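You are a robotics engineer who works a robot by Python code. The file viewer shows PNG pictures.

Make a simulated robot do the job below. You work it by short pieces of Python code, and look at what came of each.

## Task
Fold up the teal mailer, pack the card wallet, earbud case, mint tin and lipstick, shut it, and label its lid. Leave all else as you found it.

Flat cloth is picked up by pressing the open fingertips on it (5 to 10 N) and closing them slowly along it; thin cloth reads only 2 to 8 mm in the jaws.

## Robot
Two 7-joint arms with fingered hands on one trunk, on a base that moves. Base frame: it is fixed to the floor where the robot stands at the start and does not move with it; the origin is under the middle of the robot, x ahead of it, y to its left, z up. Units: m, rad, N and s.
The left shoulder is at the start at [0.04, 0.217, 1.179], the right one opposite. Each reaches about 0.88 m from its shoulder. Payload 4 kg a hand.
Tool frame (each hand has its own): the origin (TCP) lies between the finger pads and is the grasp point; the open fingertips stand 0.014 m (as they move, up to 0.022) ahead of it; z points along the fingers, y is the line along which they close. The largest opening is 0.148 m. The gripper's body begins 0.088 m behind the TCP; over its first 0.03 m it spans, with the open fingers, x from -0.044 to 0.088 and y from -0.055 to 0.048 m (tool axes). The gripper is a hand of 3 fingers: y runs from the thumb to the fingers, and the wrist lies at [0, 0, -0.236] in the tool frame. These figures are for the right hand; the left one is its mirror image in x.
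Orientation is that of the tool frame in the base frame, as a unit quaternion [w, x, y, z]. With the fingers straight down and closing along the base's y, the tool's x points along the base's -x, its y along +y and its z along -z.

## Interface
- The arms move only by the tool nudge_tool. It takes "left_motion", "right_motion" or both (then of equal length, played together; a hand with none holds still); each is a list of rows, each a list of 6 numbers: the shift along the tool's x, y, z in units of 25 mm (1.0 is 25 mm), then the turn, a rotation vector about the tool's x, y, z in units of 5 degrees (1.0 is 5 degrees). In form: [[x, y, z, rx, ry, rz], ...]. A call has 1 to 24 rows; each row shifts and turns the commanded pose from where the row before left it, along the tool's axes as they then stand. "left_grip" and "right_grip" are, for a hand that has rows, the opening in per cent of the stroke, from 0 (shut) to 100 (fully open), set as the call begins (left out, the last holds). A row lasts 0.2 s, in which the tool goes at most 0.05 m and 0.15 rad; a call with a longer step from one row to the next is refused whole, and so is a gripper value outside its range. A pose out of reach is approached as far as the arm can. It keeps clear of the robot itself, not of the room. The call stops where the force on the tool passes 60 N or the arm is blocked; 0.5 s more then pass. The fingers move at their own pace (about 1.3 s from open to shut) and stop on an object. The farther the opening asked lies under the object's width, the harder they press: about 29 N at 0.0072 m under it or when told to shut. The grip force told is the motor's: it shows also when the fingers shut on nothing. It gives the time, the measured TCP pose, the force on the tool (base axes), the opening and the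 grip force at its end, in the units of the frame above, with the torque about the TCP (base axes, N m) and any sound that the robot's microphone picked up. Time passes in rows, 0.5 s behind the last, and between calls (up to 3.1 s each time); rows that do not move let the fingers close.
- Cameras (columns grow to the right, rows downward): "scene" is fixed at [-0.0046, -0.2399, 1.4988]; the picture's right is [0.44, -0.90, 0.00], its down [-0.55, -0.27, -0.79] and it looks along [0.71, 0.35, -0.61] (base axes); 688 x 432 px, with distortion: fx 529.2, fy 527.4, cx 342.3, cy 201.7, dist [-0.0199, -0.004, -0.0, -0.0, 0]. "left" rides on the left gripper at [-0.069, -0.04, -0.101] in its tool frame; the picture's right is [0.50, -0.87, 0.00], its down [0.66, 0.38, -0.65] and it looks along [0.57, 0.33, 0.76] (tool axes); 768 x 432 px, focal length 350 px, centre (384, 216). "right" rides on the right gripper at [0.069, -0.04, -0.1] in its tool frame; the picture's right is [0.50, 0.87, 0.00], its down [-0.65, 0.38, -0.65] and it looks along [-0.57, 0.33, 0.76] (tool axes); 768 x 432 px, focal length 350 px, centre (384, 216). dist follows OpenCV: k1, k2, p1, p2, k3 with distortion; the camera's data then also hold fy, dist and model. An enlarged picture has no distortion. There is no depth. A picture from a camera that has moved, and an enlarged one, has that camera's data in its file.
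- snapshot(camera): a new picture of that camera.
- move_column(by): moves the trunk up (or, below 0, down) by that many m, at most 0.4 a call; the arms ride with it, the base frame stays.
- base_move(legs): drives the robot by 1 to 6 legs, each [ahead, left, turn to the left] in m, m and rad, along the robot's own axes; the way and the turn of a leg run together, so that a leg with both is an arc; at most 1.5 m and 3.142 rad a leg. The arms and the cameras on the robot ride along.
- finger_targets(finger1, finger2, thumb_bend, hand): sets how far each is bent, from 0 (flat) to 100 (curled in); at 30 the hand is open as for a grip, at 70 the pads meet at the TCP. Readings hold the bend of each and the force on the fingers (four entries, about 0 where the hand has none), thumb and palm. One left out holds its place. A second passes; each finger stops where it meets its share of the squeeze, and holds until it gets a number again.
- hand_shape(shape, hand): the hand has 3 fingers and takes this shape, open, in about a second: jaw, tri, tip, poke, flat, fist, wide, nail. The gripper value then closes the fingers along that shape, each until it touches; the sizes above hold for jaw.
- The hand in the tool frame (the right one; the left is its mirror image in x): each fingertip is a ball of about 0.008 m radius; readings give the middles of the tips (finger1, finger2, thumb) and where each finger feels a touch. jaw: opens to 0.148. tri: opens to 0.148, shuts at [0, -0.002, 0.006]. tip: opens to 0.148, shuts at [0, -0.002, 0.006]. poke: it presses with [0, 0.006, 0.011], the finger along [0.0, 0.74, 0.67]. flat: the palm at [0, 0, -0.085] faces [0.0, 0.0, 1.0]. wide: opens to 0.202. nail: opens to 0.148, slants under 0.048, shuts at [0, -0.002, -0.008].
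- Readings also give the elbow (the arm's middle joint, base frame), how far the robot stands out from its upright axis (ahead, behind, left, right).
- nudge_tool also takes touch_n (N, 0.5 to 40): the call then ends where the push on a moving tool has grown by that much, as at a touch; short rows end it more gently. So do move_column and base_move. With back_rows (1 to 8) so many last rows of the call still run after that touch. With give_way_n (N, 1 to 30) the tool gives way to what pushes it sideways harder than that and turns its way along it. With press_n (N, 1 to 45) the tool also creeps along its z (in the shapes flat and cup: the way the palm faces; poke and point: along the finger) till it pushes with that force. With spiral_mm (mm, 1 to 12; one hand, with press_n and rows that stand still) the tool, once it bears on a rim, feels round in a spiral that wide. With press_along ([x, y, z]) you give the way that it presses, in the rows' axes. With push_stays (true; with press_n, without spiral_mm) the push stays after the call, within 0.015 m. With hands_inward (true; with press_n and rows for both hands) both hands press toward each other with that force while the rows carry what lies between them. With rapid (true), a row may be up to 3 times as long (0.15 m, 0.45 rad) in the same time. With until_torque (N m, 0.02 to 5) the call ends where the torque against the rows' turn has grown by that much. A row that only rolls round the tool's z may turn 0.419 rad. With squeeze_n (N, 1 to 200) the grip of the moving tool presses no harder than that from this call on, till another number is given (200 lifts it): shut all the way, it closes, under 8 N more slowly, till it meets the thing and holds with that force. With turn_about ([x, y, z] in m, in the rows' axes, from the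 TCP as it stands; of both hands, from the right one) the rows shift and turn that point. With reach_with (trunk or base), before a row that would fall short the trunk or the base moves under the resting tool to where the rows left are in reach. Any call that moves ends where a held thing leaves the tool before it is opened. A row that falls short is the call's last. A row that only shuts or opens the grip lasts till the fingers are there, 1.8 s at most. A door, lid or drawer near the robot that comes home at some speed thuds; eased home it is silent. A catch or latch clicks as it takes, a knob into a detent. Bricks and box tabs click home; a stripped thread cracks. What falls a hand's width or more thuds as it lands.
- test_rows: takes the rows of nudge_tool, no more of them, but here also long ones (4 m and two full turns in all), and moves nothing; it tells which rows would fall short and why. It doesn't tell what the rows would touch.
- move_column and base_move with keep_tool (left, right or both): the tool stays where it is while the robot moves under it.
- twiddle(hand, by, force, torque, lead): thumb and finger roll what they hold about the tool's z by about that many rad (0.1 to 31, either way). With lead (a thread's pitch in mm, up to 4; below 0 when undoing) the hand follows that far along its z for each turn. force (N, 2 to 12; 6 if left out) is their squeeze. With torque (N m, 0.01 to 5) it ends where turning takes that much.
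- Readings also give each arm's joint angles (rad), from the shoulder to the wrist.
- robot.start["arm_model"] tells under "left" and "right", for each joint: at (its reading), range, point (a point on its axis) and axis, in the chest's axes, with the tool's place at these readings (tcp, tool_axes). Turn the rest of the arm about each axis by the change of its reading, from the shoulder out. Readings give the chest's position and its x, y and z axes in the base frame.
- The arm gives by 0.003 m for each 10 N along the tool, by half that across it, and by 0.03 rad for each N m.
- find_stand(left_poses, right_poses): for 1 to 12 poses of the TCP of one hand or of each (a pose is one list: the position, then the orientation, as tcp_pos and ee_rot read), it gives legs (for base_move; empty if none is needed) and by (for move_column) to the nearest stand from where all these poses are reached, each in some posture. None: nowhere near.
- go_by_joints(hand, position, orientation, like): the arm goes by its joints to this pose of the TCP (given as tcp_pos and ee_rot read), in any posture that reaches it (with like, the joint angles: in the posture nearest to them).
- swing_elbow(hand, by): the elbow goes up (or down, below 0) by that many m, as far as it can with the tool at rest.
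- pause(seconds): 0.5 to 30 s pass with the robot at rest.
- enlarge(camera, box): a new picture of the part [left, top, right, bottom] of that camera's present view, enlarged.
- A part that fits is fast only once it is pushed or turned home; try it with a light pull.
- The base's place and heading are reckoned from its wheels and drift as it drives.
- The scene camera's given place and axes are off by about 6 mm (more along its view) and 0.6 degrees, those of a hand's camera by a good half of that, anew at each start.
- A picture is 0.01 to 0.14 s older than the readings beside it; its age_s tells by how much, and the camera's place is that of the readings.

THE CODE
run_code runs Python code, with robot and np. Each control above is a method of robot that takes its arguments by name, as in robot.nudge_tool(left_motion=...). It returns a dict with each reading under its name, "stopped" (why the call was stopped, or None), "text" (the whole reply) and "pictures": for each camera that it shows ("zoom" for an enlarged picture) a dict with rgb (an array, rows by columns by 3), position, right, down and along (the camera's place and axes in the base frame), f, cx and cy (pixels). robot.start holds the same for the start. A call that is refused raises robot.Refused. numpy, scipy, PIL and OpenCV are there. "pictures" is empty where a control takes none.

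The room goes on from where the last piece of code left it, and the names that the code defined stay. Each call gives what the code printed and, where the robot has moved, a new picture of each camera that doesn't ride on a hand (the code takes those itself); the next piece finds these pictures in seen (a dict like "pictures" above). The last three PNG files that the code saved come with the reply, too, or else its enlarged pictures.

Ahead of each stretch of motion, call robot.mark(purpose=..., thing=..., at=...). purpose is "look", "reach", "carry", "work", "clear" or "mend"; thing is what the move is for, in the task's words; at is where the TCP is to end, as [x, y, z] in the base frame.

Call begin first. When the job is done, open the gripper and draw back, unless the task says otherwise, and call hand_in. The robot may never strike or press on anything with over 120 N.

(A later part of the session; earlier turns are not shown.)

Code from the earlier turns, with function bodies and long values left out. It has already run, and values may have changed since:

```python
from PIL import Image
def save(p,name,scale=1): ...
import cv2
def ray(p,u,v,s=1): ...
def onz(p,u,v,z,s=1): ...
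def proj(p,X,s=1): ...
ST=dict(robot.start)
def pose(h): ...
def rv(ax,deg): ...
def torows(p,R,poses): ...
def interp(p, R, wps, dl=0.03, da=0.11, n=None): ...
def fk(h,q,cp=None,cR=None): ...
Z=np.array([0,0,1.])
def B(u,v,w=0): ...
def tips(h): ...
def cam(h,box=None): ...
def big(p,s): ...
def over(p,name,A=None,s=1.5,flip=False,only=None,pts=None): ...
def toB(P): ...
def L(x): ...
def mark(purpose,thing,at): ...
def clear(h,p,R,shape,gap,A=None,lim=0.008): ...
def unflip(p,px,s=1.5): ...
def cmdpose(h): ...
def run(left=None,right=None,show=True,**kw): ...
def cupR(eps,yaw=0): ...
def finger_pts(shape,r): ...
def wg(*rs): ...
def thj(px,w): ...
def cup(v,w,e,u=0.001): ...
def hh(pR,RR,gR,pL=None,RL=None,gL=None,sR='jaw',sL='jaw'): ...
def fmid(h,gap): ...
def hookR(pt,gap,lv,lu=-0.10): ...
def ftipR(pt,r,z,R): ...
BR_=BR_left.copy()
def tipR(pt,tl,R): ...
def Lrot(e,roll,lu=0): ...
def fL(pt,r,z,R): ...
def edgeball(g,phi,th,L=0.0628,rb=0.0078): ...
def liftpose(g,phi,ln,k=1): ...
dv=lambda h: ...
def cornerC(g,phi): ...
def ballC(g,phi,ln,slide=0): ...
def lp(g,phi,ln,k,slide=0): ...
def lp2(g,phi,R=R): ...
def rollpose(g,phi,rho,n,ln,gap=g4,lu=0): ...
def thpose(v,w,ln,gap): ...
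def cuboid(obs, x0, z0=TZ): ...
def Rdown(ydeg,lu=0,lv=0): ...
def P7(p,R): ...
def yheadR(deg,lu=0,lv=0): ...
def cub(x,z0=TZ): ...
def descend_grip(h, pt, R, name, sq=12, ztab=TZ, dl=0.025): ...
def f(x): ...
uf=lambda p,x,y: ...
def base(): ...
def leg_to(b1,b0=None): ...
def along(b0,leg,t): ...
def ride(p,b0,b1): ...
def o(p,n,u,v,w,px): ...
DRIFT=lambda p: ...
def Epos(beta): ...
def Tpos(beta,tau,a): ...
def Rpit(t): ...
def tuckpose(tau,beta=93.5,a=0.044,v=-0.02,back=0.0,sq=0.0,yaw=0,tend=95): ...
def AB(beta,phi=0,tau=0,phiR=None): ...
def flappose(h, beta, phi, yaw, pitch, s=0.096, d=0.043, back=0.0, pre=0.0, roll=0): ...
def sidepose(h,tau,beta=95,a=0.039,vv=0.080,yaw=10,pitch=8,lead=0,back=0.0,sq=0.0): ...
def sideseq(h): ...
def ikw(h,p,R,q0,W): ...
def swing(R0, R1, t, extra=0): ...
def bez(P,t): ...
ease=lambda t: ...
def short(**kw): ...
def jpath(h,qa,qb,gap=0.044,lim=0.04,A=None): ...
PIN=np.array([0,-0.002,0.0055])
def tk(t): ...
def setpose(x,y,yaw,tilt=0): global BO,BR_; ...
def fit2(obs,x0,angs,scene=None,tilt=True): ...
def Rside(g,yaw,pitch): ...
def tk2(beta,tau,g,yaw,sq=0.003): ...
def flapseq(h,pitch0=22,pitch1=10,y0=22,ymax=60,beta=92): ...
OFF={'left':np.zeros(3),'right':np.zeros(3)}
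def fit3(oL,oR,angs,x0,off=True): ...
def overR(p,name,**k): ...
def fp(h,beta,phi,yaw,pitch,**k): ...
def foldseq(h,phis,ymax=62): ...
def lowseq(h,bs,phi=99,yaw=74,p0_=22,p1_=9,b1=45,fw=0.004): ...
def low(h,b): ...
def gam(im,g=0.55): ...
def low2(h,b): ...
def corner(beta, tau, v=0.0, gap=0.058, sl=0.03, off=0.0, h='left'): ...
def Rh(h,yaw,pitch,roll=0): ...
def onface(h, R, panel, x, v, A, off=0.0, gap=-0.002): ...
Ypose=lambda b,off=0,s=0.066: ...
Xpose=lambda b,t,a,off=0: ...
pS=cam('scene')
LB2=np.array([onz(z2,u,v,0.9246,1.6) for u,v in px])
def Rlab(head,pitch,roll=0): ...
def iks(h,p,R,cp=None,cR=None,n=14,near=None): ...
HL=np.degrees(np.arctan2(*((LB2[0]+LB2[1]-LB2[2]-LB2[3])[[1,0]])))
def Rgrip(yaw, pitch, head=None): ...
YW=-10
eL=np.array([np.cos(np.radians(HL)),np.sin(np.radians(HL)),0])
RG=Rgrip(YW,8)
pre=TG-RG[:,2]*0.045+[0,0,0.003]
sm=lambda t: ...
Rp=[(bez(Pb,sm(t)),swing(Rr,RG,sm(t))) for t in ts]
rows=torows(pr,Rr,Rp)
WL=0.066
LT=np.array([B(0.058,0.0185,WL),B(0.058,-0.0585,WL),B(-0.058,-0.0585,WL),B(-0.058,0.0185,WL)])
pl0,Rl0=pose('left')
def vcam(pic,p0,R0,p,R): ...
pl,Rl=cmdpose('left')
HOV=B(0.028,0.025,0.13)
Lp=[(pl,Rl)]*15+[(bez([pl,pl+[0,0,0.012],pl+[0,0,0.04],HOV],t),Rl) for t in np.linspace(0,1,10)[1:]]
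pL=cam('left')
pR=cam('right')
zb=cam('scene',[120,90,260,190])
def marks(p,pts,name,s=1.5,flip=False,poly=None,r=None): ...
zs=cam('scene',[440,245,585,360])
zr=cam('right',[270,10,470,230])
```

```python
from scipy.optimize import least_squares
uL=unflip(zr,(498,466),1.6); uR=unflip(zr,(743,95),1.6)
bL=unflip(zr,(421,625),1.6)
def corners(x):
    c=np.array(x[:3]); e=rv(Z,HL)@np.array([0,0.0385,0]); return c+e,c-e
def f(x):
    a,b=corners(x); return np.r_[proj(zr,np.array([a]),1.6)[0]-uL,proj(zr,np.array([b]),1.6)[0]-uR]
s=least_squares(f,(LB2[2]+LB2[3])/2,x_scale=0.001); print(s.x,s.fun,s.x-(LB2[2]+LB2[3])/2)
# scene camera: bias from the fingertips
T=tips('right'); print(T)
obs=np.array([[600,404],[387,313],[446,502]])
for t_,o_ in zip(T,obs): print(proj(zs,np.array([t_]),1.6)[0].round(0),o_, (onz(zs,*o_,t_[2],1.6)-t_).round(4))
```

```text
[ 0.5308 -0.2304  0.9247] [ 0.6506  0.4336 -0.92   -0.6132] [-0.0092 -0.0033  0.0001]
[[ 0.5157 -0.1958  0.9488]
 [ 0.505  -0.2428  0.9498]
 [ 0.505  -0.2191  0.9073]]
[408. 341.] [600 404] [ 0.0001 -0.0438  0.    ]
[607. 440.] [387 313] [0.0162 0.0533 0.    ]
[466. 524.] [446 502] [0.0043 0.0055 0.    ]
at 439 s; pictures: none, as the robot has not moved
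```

```python
NE=np.array([0.534,-0.232,0.9247])
PG=NE+eL*0.011; TG=PG-RG@PIN
pr,Rr=cmdpose('right'); pm,Rm=pose('right'); err=pr-pm; print('cmd-meas',err)
Rp=[(bez([pr,(pr+TG)/2+[0,-0.002,-0.001],TG+err],t),RG) for t in(0.25,0.5,0.72,0.88,1.0)]
print(short(right_motion=torows(pr,Rr,Rp)))
mark('reach','label',TG)
r=run(right=Rp,touch_n=3)
zs=cam('scene',[440,245,585,360]); marks(zs,tips('right'),'z1.png',1.6,poly=LB2)
zr=cam('right',[270,60,470,280]); marks(zr,list(corners(NE))+[PG],'r.png',1.6,flip=True)
```

```text
cmd-meas [-0.0019  0.0012 -0.0003]
ok
t 441.6 stopped: None
  left [0.7832 0.5615 0.9833] F [0.2, -0.1, 0.2] T [0.0, -0.01, -0.01] gap 0.0001 gf 12.0 ff [0.0, 0.0, 0.0, 0.1, 0.1, 0.0]
  right [ 0.5383 -0.2302  0.9271] F [0.0, 0.7, 1.1] T [0.0, -0.01, 0.03] gap 0.0399 gf 0.2 ff [0.2, 0.0, 0.1, 0.1, 0.0, 0.0]
  | right joints allow a turn about the tool's z of: [2.793, -4.189]
at 442 s; pictures: scene, z1.png, r.png
```

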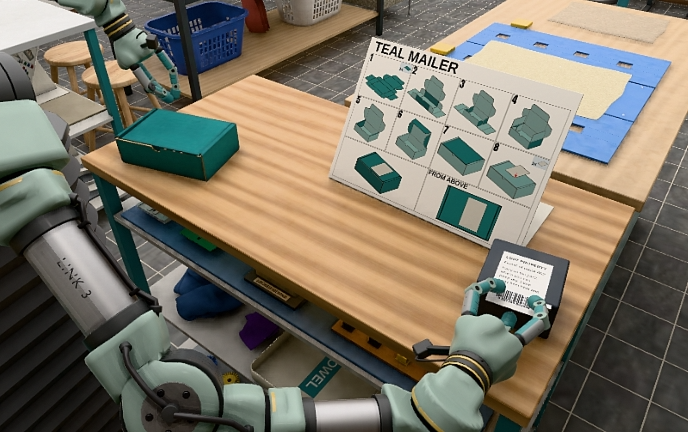

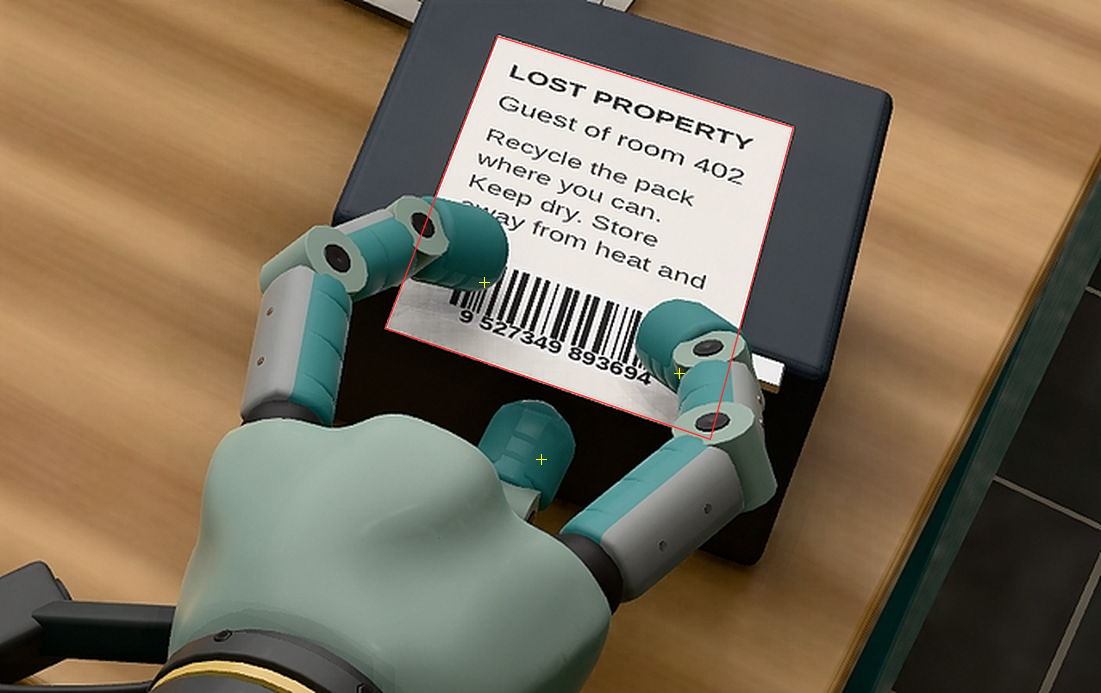

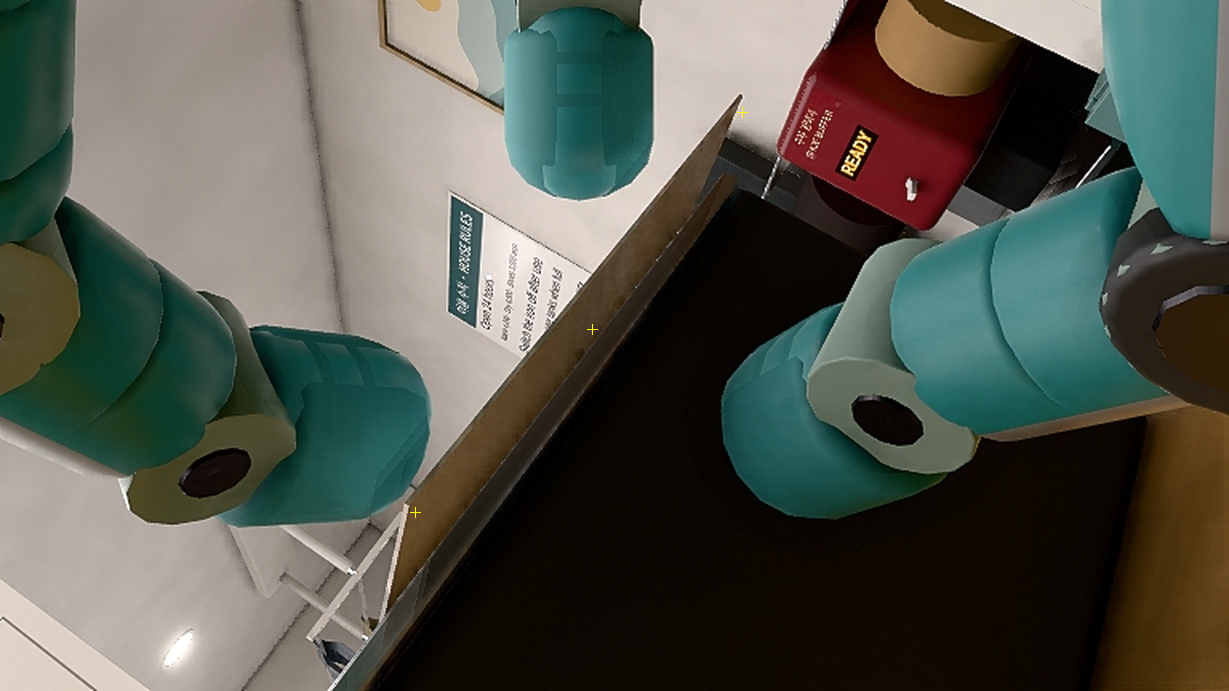

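```python
uL2=unflip(zr,(407,505),1.6); uR2=unflip(zr,(740,95),1.6)
def f(x):
    a,b=corners(x); return np.r_[proj(zr,np.array([a]),1.6)[0]-uL2,proj(zr,np.array([b]),1.6)[0]-uR2]
s=least_squares(f,NE,x_scale=0.001); print(s.x,s.fun)
pm,Rm=pose('right'); print('pinch',pm+Rm@PIN)
pr,Rr=cmdpose('right'); adj=np.array([0.0012,-0.0005,s.x[2]-(pm+Rm@PIN)[2]]); print(adj)
assert abs(adj[2])<0.003
Rp=[(pr+adj*min(1,(k+1)/2),Rr) for k in range(7)]
mark('reach','label',pm+adj)
r=run(right=Rp,right_grip=0,squeeze_n=12)
zs=cam('scene',[440,245,585,360]); marks(zs,tips('right'),'z1.png',1.6,poly=LB2)
zr=cam('right',[270,60,470,280]); marks(zr,list(corners(s.x)),'r.png',1.6,flip=True)
print(ST['right_fingertips'],ST.get('right_touch'))
```

```text
[ 0.5307 -0.2304  0.9251] [ 1.7229  1.4304 -2.6561 -2.2052]
pinch [ 0.5434 -0.2313  0.9244]
[ 0.0012 -0.0005  0.0007]
t 444.4 stopped: None
  left [0.7831 0.5616 0.9834] F [-0.2, -0.2, 0.0] T [-0.01, 0.0, 0.0] gap 0.0001 gf 12.7 ff [0.1, 0.0, 0.0, 0.0, 0.0, 0.1]
  right [ 0.5392 -0.2303  0.9277] F [-0.7, 1.3, 1.3] T [0.02, -0.02, -0.02] gap 0.0001 gf 12.3 ff [11.8, 13.2, 0.0, 0.0, 13.2, 0.0]
  | right joints allow a turn about the tool's z of: [2.793, -4.189]
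[[0.0072, 0.0048, 0.0064], [-0.0046, 0.0051, 0.0058], [0.0004, -0.0068, 0.0061]] [[0.0037, 0.0018, 0.0064], [-0.0025, 0.0026, 0.0071], [0.0005, -0.001, 0.0059]]
at 444 s; pictures: scene, z1.png, r.png
```

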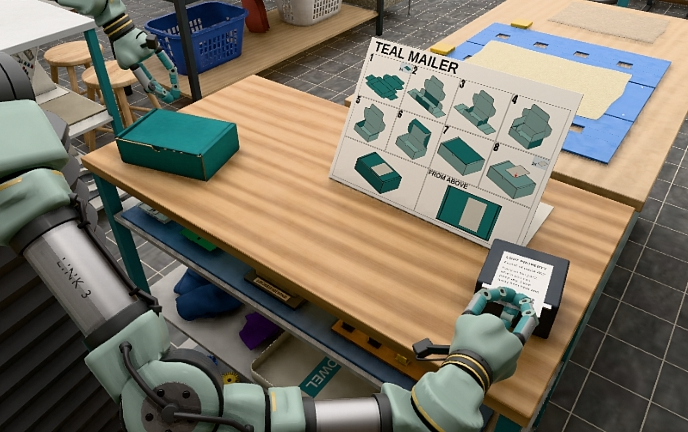

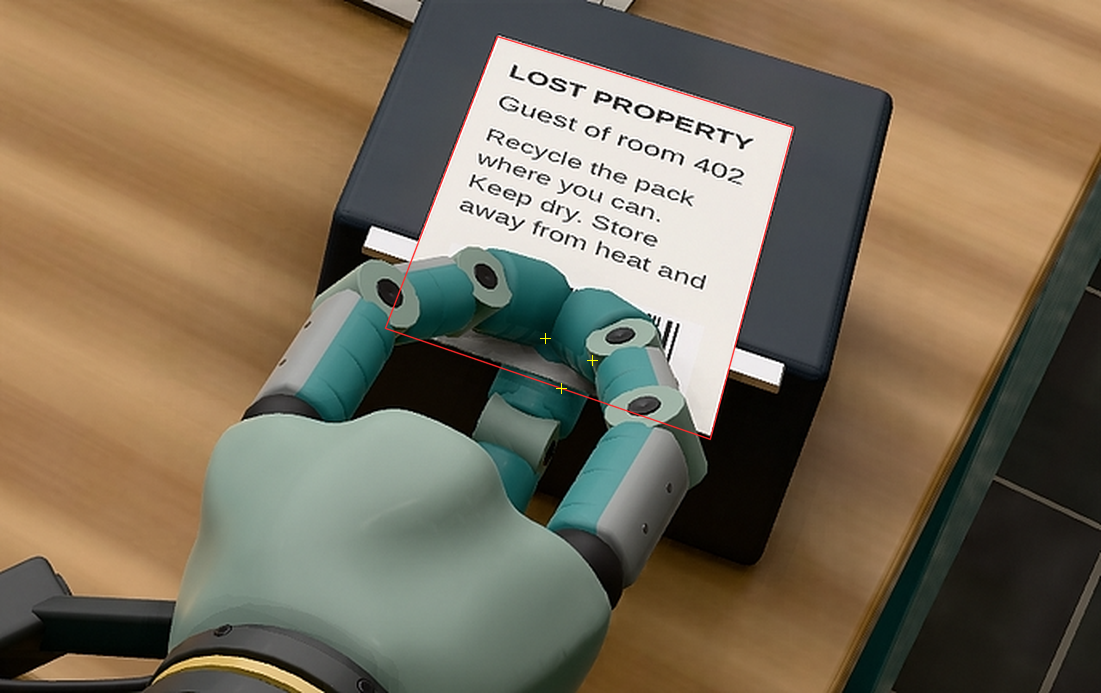

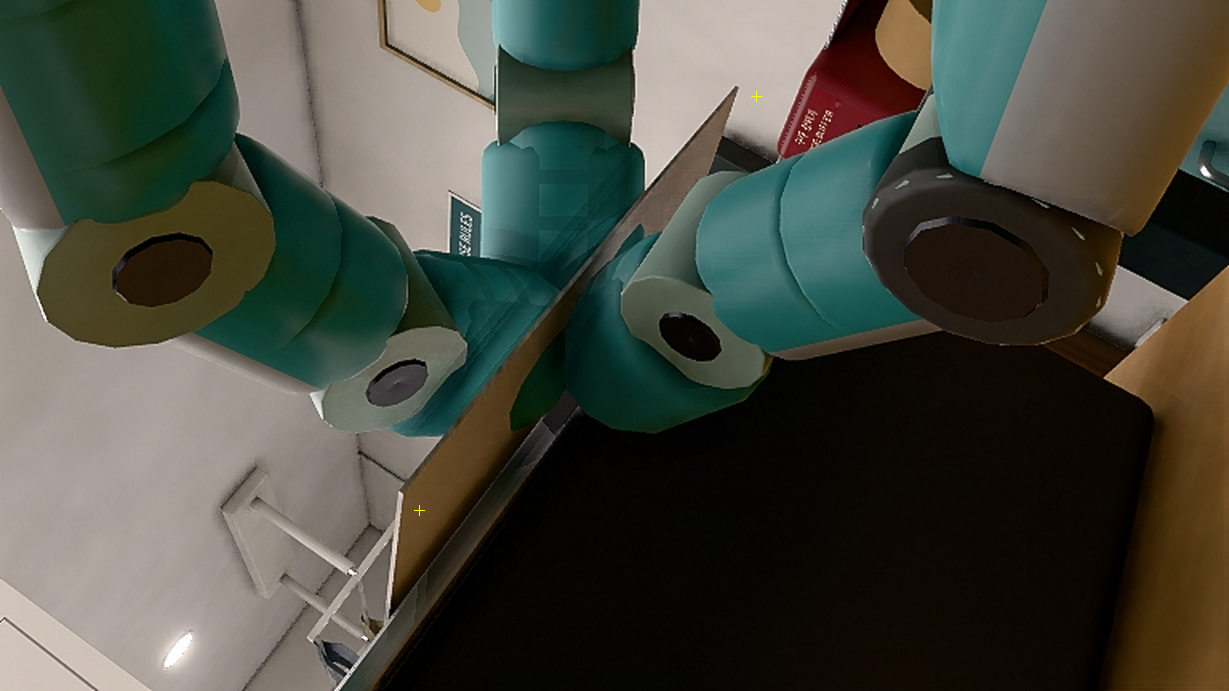

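```python
pr,Rr=cmdpose('right'); P0=pr+Rr@PIN
Rp=[]
for t in np.linspace(0,1,8)[1:]:
    R=Rgrip(YW,8+12*min(1,t*1.6)); P=P0+eL*0.005*t+np.array([0,0,0.045*t])
    Rp.append((P-R@PIN,R))
print(short(right_motion=torows(pr,Rr,Rp)))
mark('work','label',Rp[-1][0])
r=run(right=Rp,touch_n=7)
zs=cam('scene',[440,225,585,350]); marks(zs,tips('right'),'z1.png',1.6,poly=LB2)
pR=cam('right'); overR(pR,'r.png',only=[])
print(ST['right_fingertips'],ST.get('right_touch'))
```

```text
ok
t 446.8 stopped: None
  left [0.7831 0.5616 0.9834] F [0.7, -0.4, 0.0] T [0.03, -0.01, -0.02] gap 0.0001 gf 12.1 ff [0.1, 0.1, 0.1, 0.1, 0.1, 0.0]
  right [ 0.5456 -0.2319  0.9727] F [-0.3, -0.7, -0.3] T [-0.04, 0.0, -0.01] gap 0.0001 gf 11.6 ff [0.0, 14.2, 0.0, 0.0, 14.0, 0.1]
  | right joints allow a turn about the tool's z of: [2.269, -4.712]
[[0.0072, 0.0048, 0.0064], [-0.0046, 0.0051, 0.0058], [0.0004, -0.0068, 0.0061]] [None, [-0.002, 0.0015, 0.0059], [0.0005, -0.0011, 0.0058]]
at 447 s; pictures: scene, z1.png, r.png
```

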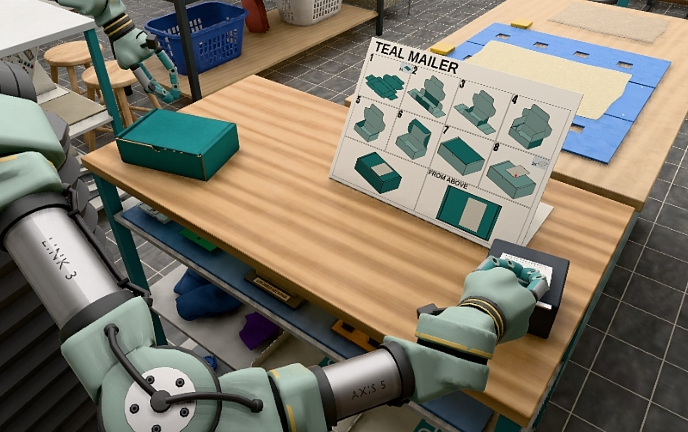

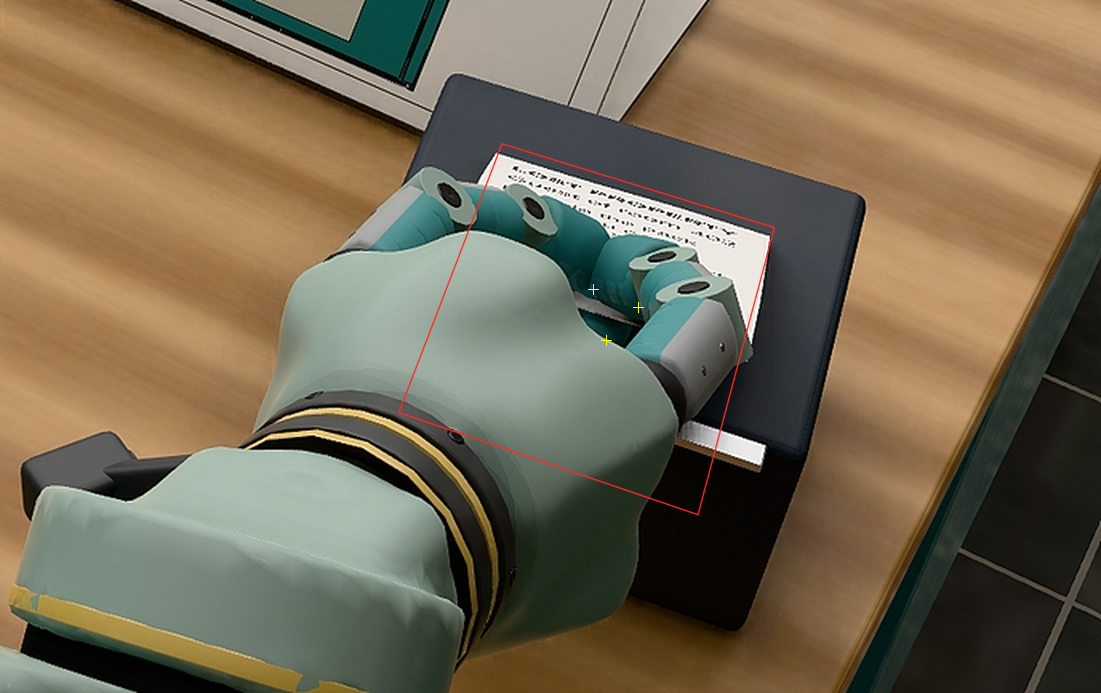

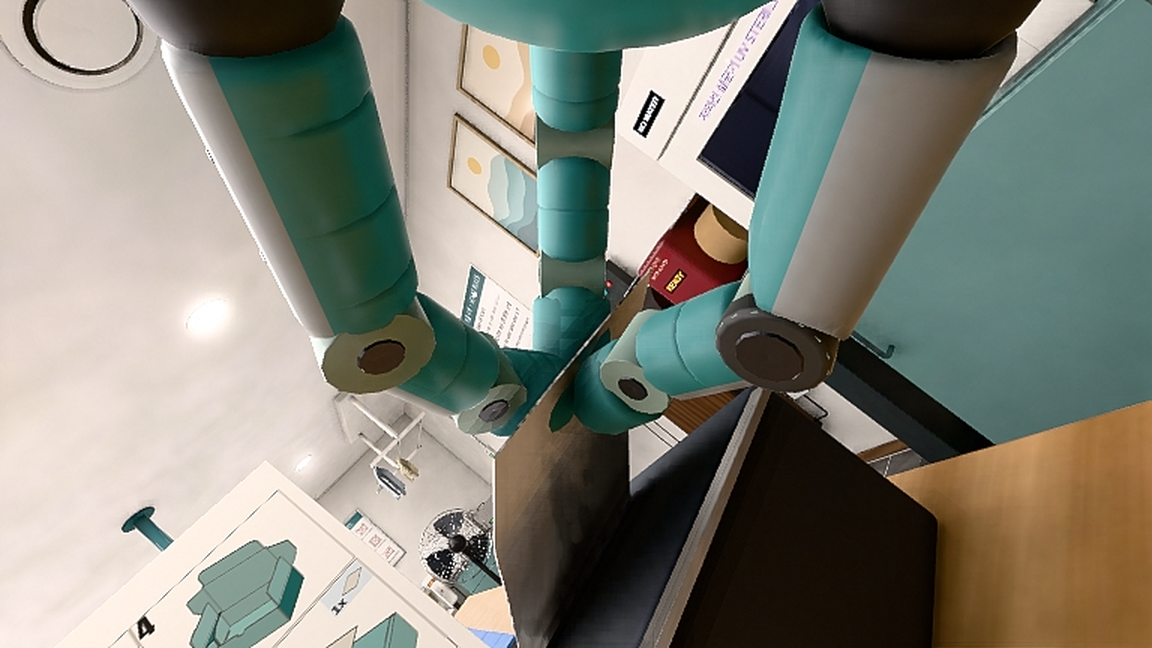

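```python
pm,Rm=pose('right'); Pn=pm+Rm@PIN
eY=rv(Z,HL)@np.array([0,1,0.]); 
def onplane(p,u,v,P,n,s=1.5):
    o,d=ray(p,u,v,s); return o+d*((P-o)@n)/(d@n)
C0=np.array([0.532,-0.2312,0.925])
def lf(P): d=np.array(P)-Pn; return np.array([d@eL,d@eY,d[2]]).round(4)
for px in[(495,457),(496,520),(499,565),(507,610),(516,647)]: print('L',lf(onplane(pR,*unflip(pR,px),C0+eY*0.0385,eY)))
for px in[(645,275),(630,435),(630,495),(600,560),(550,647)]: print('R',lf(onplane(pR,*unflip(pR,px),C0-eY*0.0385,eY)))
bias=np.array([0.0065,0.0045,0])
for px,sg in[((497,153),1),((478,184),1),((771,236),-1),((762,300),-1),((753,342),-1)]:
    print('S',sg,lf(onplane(zs,*px,C0+bias+sg*eY*0.0385,eY,1.6)-bias),'on top:',lf(onz(zs,*px,0.9246,1.6)-bias))
zr=cam('right',[330,0,560,160]); marks(zr,[Pn],'r.png',1.6,flip=True)
zs2=cam('scene',[485,245,565,300]); save(zs2,'z1.png',1.6)
```

```text
L [-0.0127  0.0399  0.0047]
L [ 0.0081  0.0399 -0.0029]
L [ 0.0263  0.0399 -0.0103]
L [ 0.0465  0.0399 -0.0203]
L [ 0.0652  0.0399 -0.0306]
R [-0.0082 -0.0371  0.0062]
R [ 0.0547 -0.0371 -0.0245]
R [ 0.0856 -0.0371 -0.0423]
R [ 0.1465 -0.0371 -0.0587]
R [ 0.291  -0.0371 -0.0914]
S 1 [ 0.0976  0.0399 -0.0469] on top: [ 0.0947  0.0397 -0.0444]
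S 1 [ 0.0575  0.0399 -0.0251] on top: [ 0.0792  0.0415 -0.0444]
S -1 [ 0.0903 -0.0371 -0.0396] on top: [ 0.0958 -0.0374 -0.0444]
S -1 [ 0.0241 -0.0371 -0.0039] on top: [ 0.0689 -0.0393 -0.0444]
S -1 [-0.001  -0.0371  0.0044] on top: [ 0.0516 -0.0398 -0.0444]
at 447 s; pictures: r.png, z1.png
```

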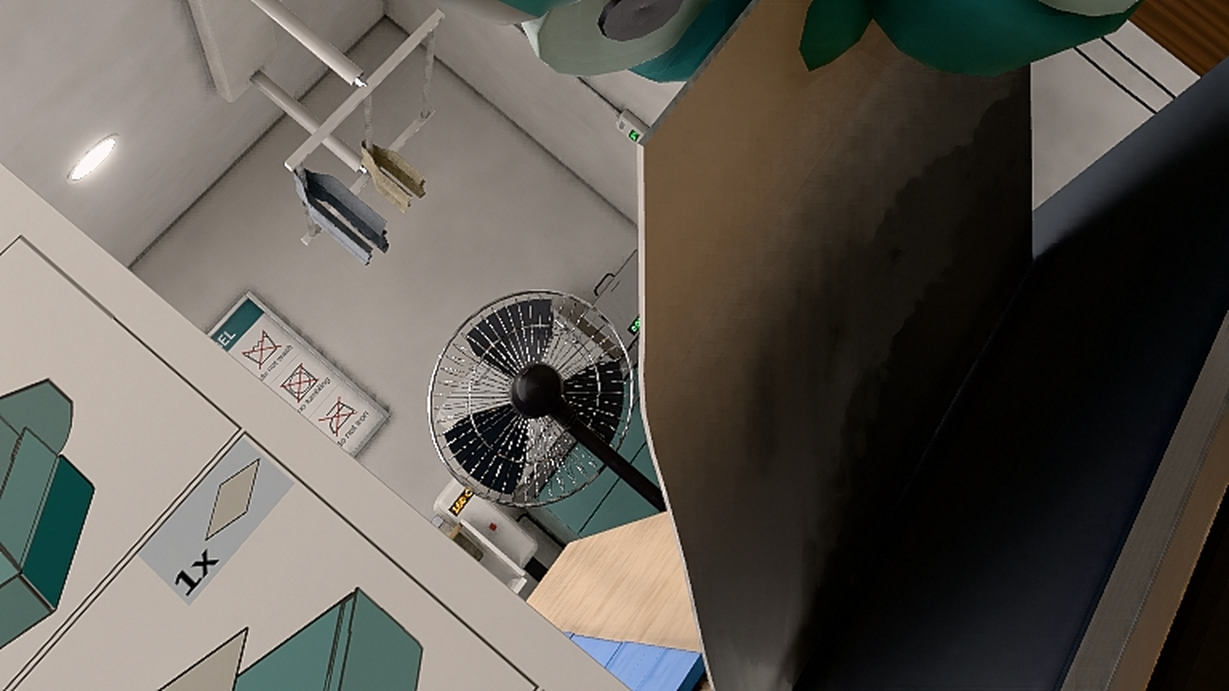

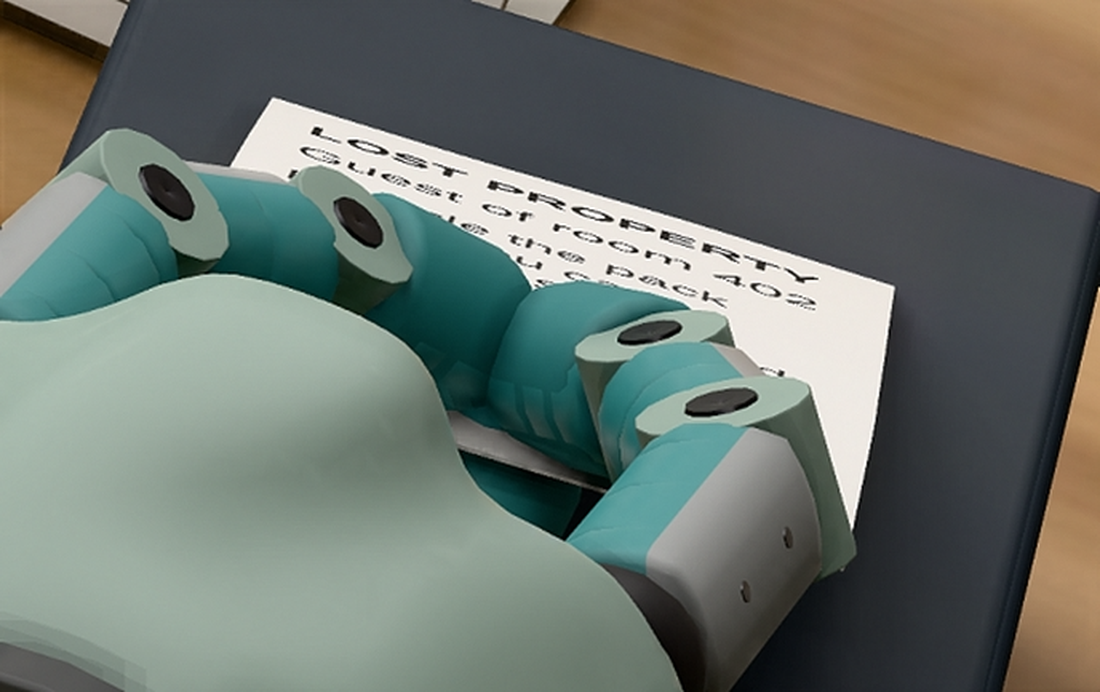

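```python
HB=4.1
def Tp(P,R): return (np.array(P)-R@PIN,R)
pr,Rr=cmdpose('right'); P0=pr+Rr@PIN
Pend=B(-0.075,-0.15,0.135)+OFF['right']
Pb=[P0,P0+np.array([-0.005,0.02,0.06]),Pend+np.array([-0.06,-0.25,0.01]),Pend]
N=24; ts=np.linspace(0,1,N+1)[1:]
Rp=[]
for t in ts:
    s_=sm(t); Rp.append(Tp(bez(Pb,s_),Rgrip(YW,20-10*min(1,t*3),HL+(HB-HL)*s_)))
rows=torows(pr,Rr,Rp); print(np.linalg.norm(np.array(rows)[:,:3],axis=1).round(2)*0.025)
print(short(right_motion=rows))
fin=[Tp(B(-0.06,-0.08,0.115)+OFF['right'],Rgrip(YW,10,HB)),Tp(B(-0.044,-0.02,0.10)+OFF['right'],Rgrip(YW,12,HB)),Tp(B(-0.044,-0.02,0.088)+OFF['right'],Rgrip(YW,22,HB))]
print(robot.test_rows(right_motion=torows(pr,Rr,Rp[1::2]+fin))['text'])
q=np.array(ST['right_joint angles']); print(q)
for p,R in Rp[1::2]+fin:
    q,e=ikw('right',p,R,q,[0.004]*7); print(p.round(3),q.round(2),round(e,4),fk('right',q)[2][3].round(2),clear('right',p-OFF['right'],R,'jaw',0.0,A=AB(-2,90,90),lim=0.02))
```

```text
[0.0045 0.0058 0.0075 0.01   0.013  0.0165 0.0203 0.024  0.0278 0.0312 0.0343 0.037  0.0388 0.04   0.0405 0.0403 0.0395 0.0378 0.0355 0.0328 0.0297 0.026
 0.0223 0.0182]
ok
right hand would fall short: row 14 (row 14: the arm would meet the robot's body; short by 0.043 m and 0.017 rad; another posture of the arm reaches the last pose; with reach_with the robot looks for a place from which the rows are in reach)
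right fingertips at the last pose, as now bent (base frame): [[0.712, 0.516, 0.95], [0.711, 0.504, 0.951], [0.708, 0.509, 0.94]]
[-0.616  0.97   0.745  1.307 -1.152  0.641  1.742]
[ 0.545 -0.225  0.983] [-0.6   0.95  0.76  1.32 -1.14  0.66  1.72] 0.0 [0.14 0.02 1.09] []
[ 0.547 -0.21   0.992] [-0.61  0.91  0.78  1.39 -1.14  0.63  1.73] 0.0 [0.13 0.03 1.08] []
[ 0.552 -0.183  1.   ] [-0.64  0.87  0.79  1.51 -1.14  0.56  1.79] 0.0 [0.12 0.04 1.07] []
[ 0.561 -0.14   1.006] [-0.68  0.82  0.76  1.68 -1.16  0.42  1.89] 0.0001 [0.1  0.05 1.06] []
[ 0.574 -0.083  1.009] [-0.86  0.9   0.66  1.89 -1.07  0.07  2.06] 0.0002 [0.08 0.04 1.1 ] []
[ 0.591 -0.013  1.009] [-0.98  1.03  0.52  2.1  -0.78 -0.34  2.02] 0.0002 [0.1  0.01 1.14] []
[0.609 0.063 1.008] [-0.83  1.12  0.24  2.28 -0.55 -0.69  1.91] 0.0002 [0.13 0.   1.13] []
[0.628 0.142 1.004] [-0.47  1.02 -0.14  2.41 -0.34 -0.93  1.65] 0.0002 [0.17 0.02 1.07] []
[0.647 0.217 1.001] [-0.22  0.81 -0.39  2.47 -0.25 -1.13  1.42] 0.0001 [0.2  0.07 1.  ] []
[0.663 0.283 0.997] [-0.08  0.6  -0.56  2.46 -0.25 -1.26  1.29] 0.0001 [0.24 0.13 0.95] []
[0.676 0.337 0.995] [-0.01  0.43 -0.66  2.41 -0.3  -1.33  1.22] 0.0 [0.26 0.19 0.92] []
[0.685 0.377 0.993] [ 0.03  0.32 -0.73  2.36 -0.35 -1.37  1.19] 0.0 [0.28 0.22 0.91] []
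[0.695 0.448 0.973] [ 0.05  0.15 -0.85  2.19 -0.52 -1.36  1.23] 0.0 [0.29 0.29 0.9 ] []
[0.707 0.509 0.958] [ 0.08  0.   -0.91  2.03 -0.59 -1.38  1.25] 0.0 [0.31 0.34 0.9 ] ['front/th.mid 8', 'lid/th.mid 13', 'tuck/th.mid 14']
[0.708 0.509 0.947] [ 0.08 -0.07 -0.84  2.06 -0.37 -1.53  1.1 ] 0.0001 [0.31 0.37 0.9 ] ['front/th.mid 4', 'lid/th.mid0 8', 'tuck/th.mid0 9']
at 447 s; pictures: scene
```

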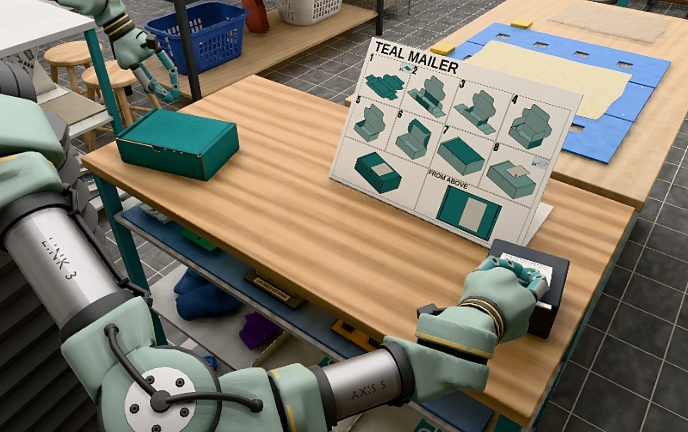

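```python
fine=interp(*Rp[-1],fin,n=12)
print(robot.test_rows(right_motion=torows(pr,Rr,Rp[1::2]+fine))['text'][:900])
for dv in(-0.06,-0.04):
    f2=[Tp(B(-0.044,dv,0.09)+OFF['right'],Rgrip(YW,20,HB))]
    print(dv,short(right_motion=torows(pr,Rr,Rp[1::2]+interp(*Rp[-1],f2,n=12))))
for pit in(10,20,30):
  for w in(0.09,0.13):
    f2=[Tp(B(-0.044,-0.02,w)+OFF['right'],Rgrip(YW,pit,HB))]
    print(pit,w,short(right_motion=torows(pr,Rr,Rp[1::2]+interp(*Rp[-1],f2,n=12))))
for q in iks('right',*fin[-1],n=10,near=np.array([0.4,0.1,-1.1,2.05,0,-1.8,1.4])): print(q.round(2),fk('right',q)[2][3].round(2))
```

```text
right hand would fall short: row 19 (row 19: the arm would meet the robot's body; short by 0.008 m and 0.0 rad; another posture of the arm reaches the last pose; with reach_with the robot looks for a place from which the rows are in reach)
right fingertips at the last pose, as now bent (base frame): [[0.712, 0.516, 0.95], [0.711, 0.504, 0.95], [0.707, 0.509, 0.94]]
-0.06 ok
-0.04 right hand would fall short: row 23 (row 23: the arm would meet the robot's body; short by 0.01 m and 0.017 rad; another posture o
10 0.09 right hand would fall short: row 21 (row 21: the arm would meet the robot's body; short by 0.012 m and 0.0 rad; another posture of
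10 0.13 right hand would fall short: row 21 (row 21: the arm would meet the robot's body; short by 0.01 m and 0.0 rad; another posture of 
20 0.09 right hand would fall short: row 21 (row 21: the arm would meet the robot's body; short by 0.012 m and 0.017 rad; another posture 
20 0.13 right hand would fall short: row 21 (row 21: the arm would meet the robot's body; short by 0.011 m and 0.017 rad; another posture 
30 0.09 right hand would fall short: row 21 (row 21: the arm would meet the robot's body; short by 0.012 m and 0.035 rad; another posture 
30 0.13 right hand would fall short: row 20 (row 20: the arm would meet the robot's body; short by 0.01 m and 0.017 rad; another posture o
[ 0.26  0.06 -1.04  2.06 -0.2  -1.79  1.41] [0.37 0.32 0.91]
[ 0.51  0.16 -1.31  2.06  1.79  2.11 -2.75] [0.44 0.27 0.95]
at 447 s; pictures: scene
```

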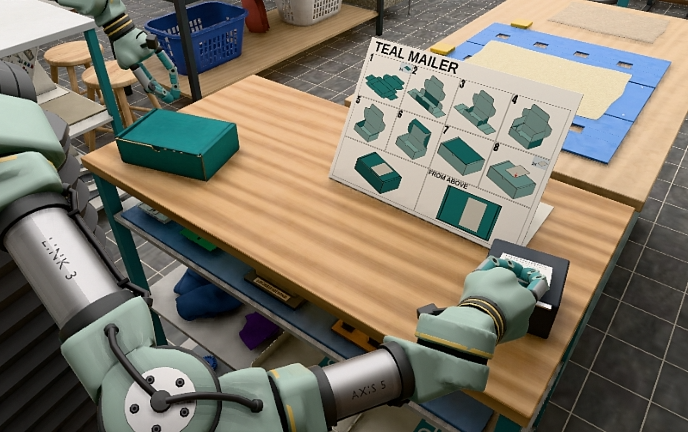

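```python
mark('carry','label',Rp[-1][0])
r=run(right=Rp)
print(ST['right_joint angles'],ST['right_elbow'],ST['right_fingertips'],ST.get('right_touch'))
zs=cam('scene',[130,70,310,200]); marks(zs,tips('right'),'z1.png',1.6)
pR=cam('right'); overR(pR,'r.png',only=['lid'],A=AB(-2,90,90))
pL=cam('left'); over(pL,'l.png',flip=True,A=AB(-2,90,90),only=['lid'],pts=LT)
```

```text
t 452.8 stopped: None
  left [0.7838 0.5622 0.9829] F [0.6, 0.8, -0.7] T [-0.03, 0.03, 0.0] gap 0.0001 gf 12.3 ff [0.0, 0.1, 0.0, 0.1, 0.0, 0.1]
  right [0.6826 0.3779 0.9939] F [0.0, 0.6, 0.2] T [0.0, -0.03, -0.03] gap 0.0001 gf 12.1 ff [0.0, 0.0, 0.1, 0.0, 12.6, 0.1]
  | right joints allow a turn about the tool's z of: [1.222, -6.109]
[0.045, 0.363, -0.782, 2.386, -0.349, -1.421, 1.248] [0.2833, 0.2085, 0.9147] [[0.0072, 0.0048, 0.0064], [-0.0046, 0.0051, 0.0058], [-0.0006, -0.0056, 0.0066]] [None, None, [-0.0002, -0.0008, 0.0062]]
at 453 s; pictures: scene, z1.png, r.png, l.png
```

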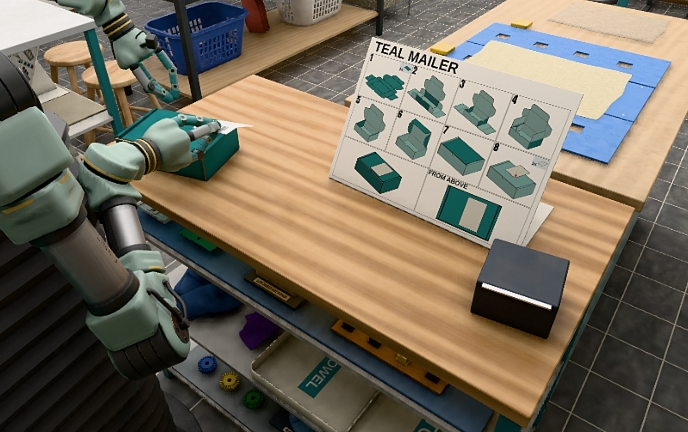

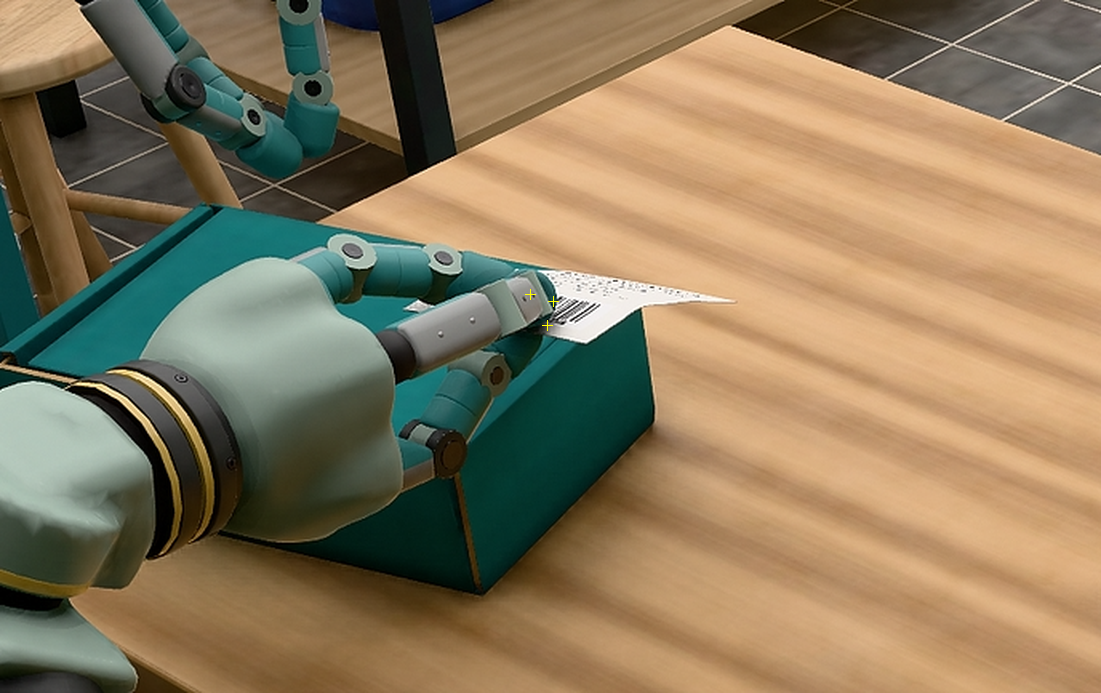

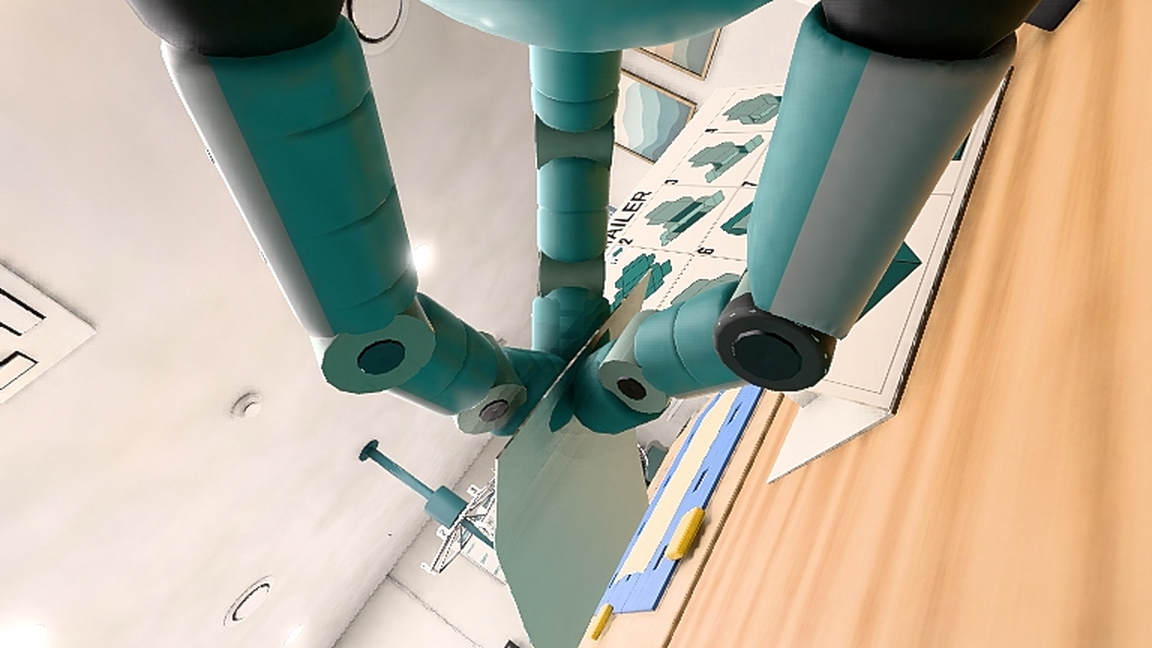

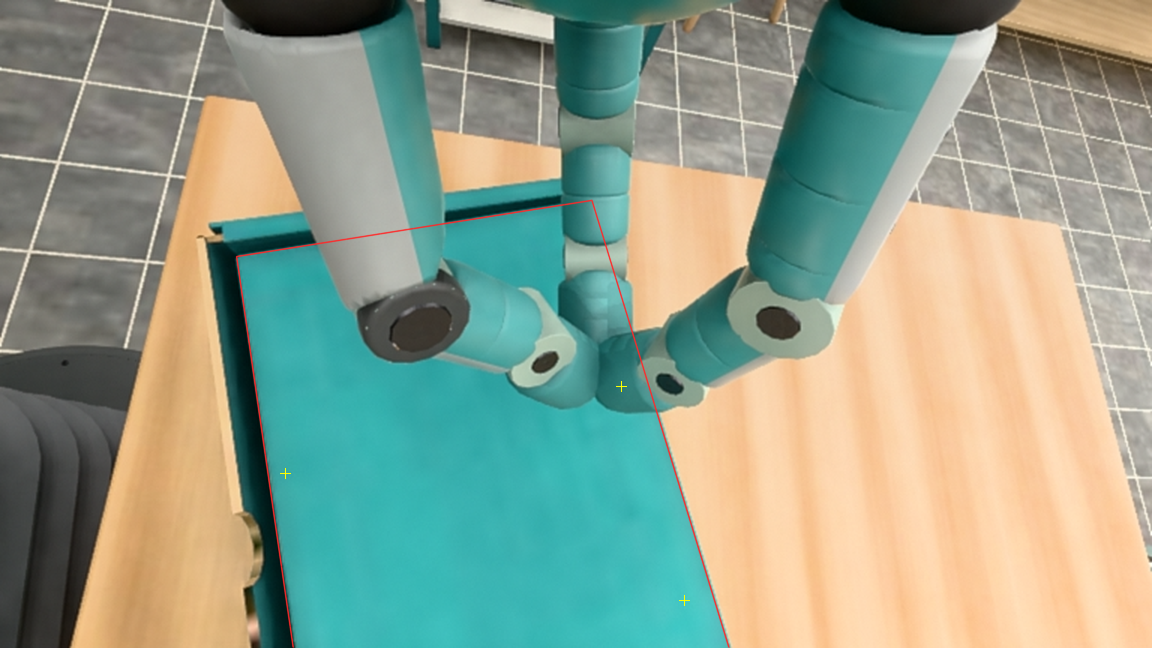

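```python
zr=cam('right',[300,0,520,270]); zs=cam('scene',[180,110,262,150])
save(zs,'z1.png',1.6)
im=big(zr,1.6)[::-1,::-1]; Image.fromarray(np.ascontiguousarray(im)).save('r.png')
zb=cam('scene',[110,95,250,190]); over(zb,'z2.png',A=AB(-2,90,90),s=1.6,only=['lid','sR','sL','oR'],pts=LT)
```

```text
at 453 s; pictures: z1.png, r.png, z2.png
```

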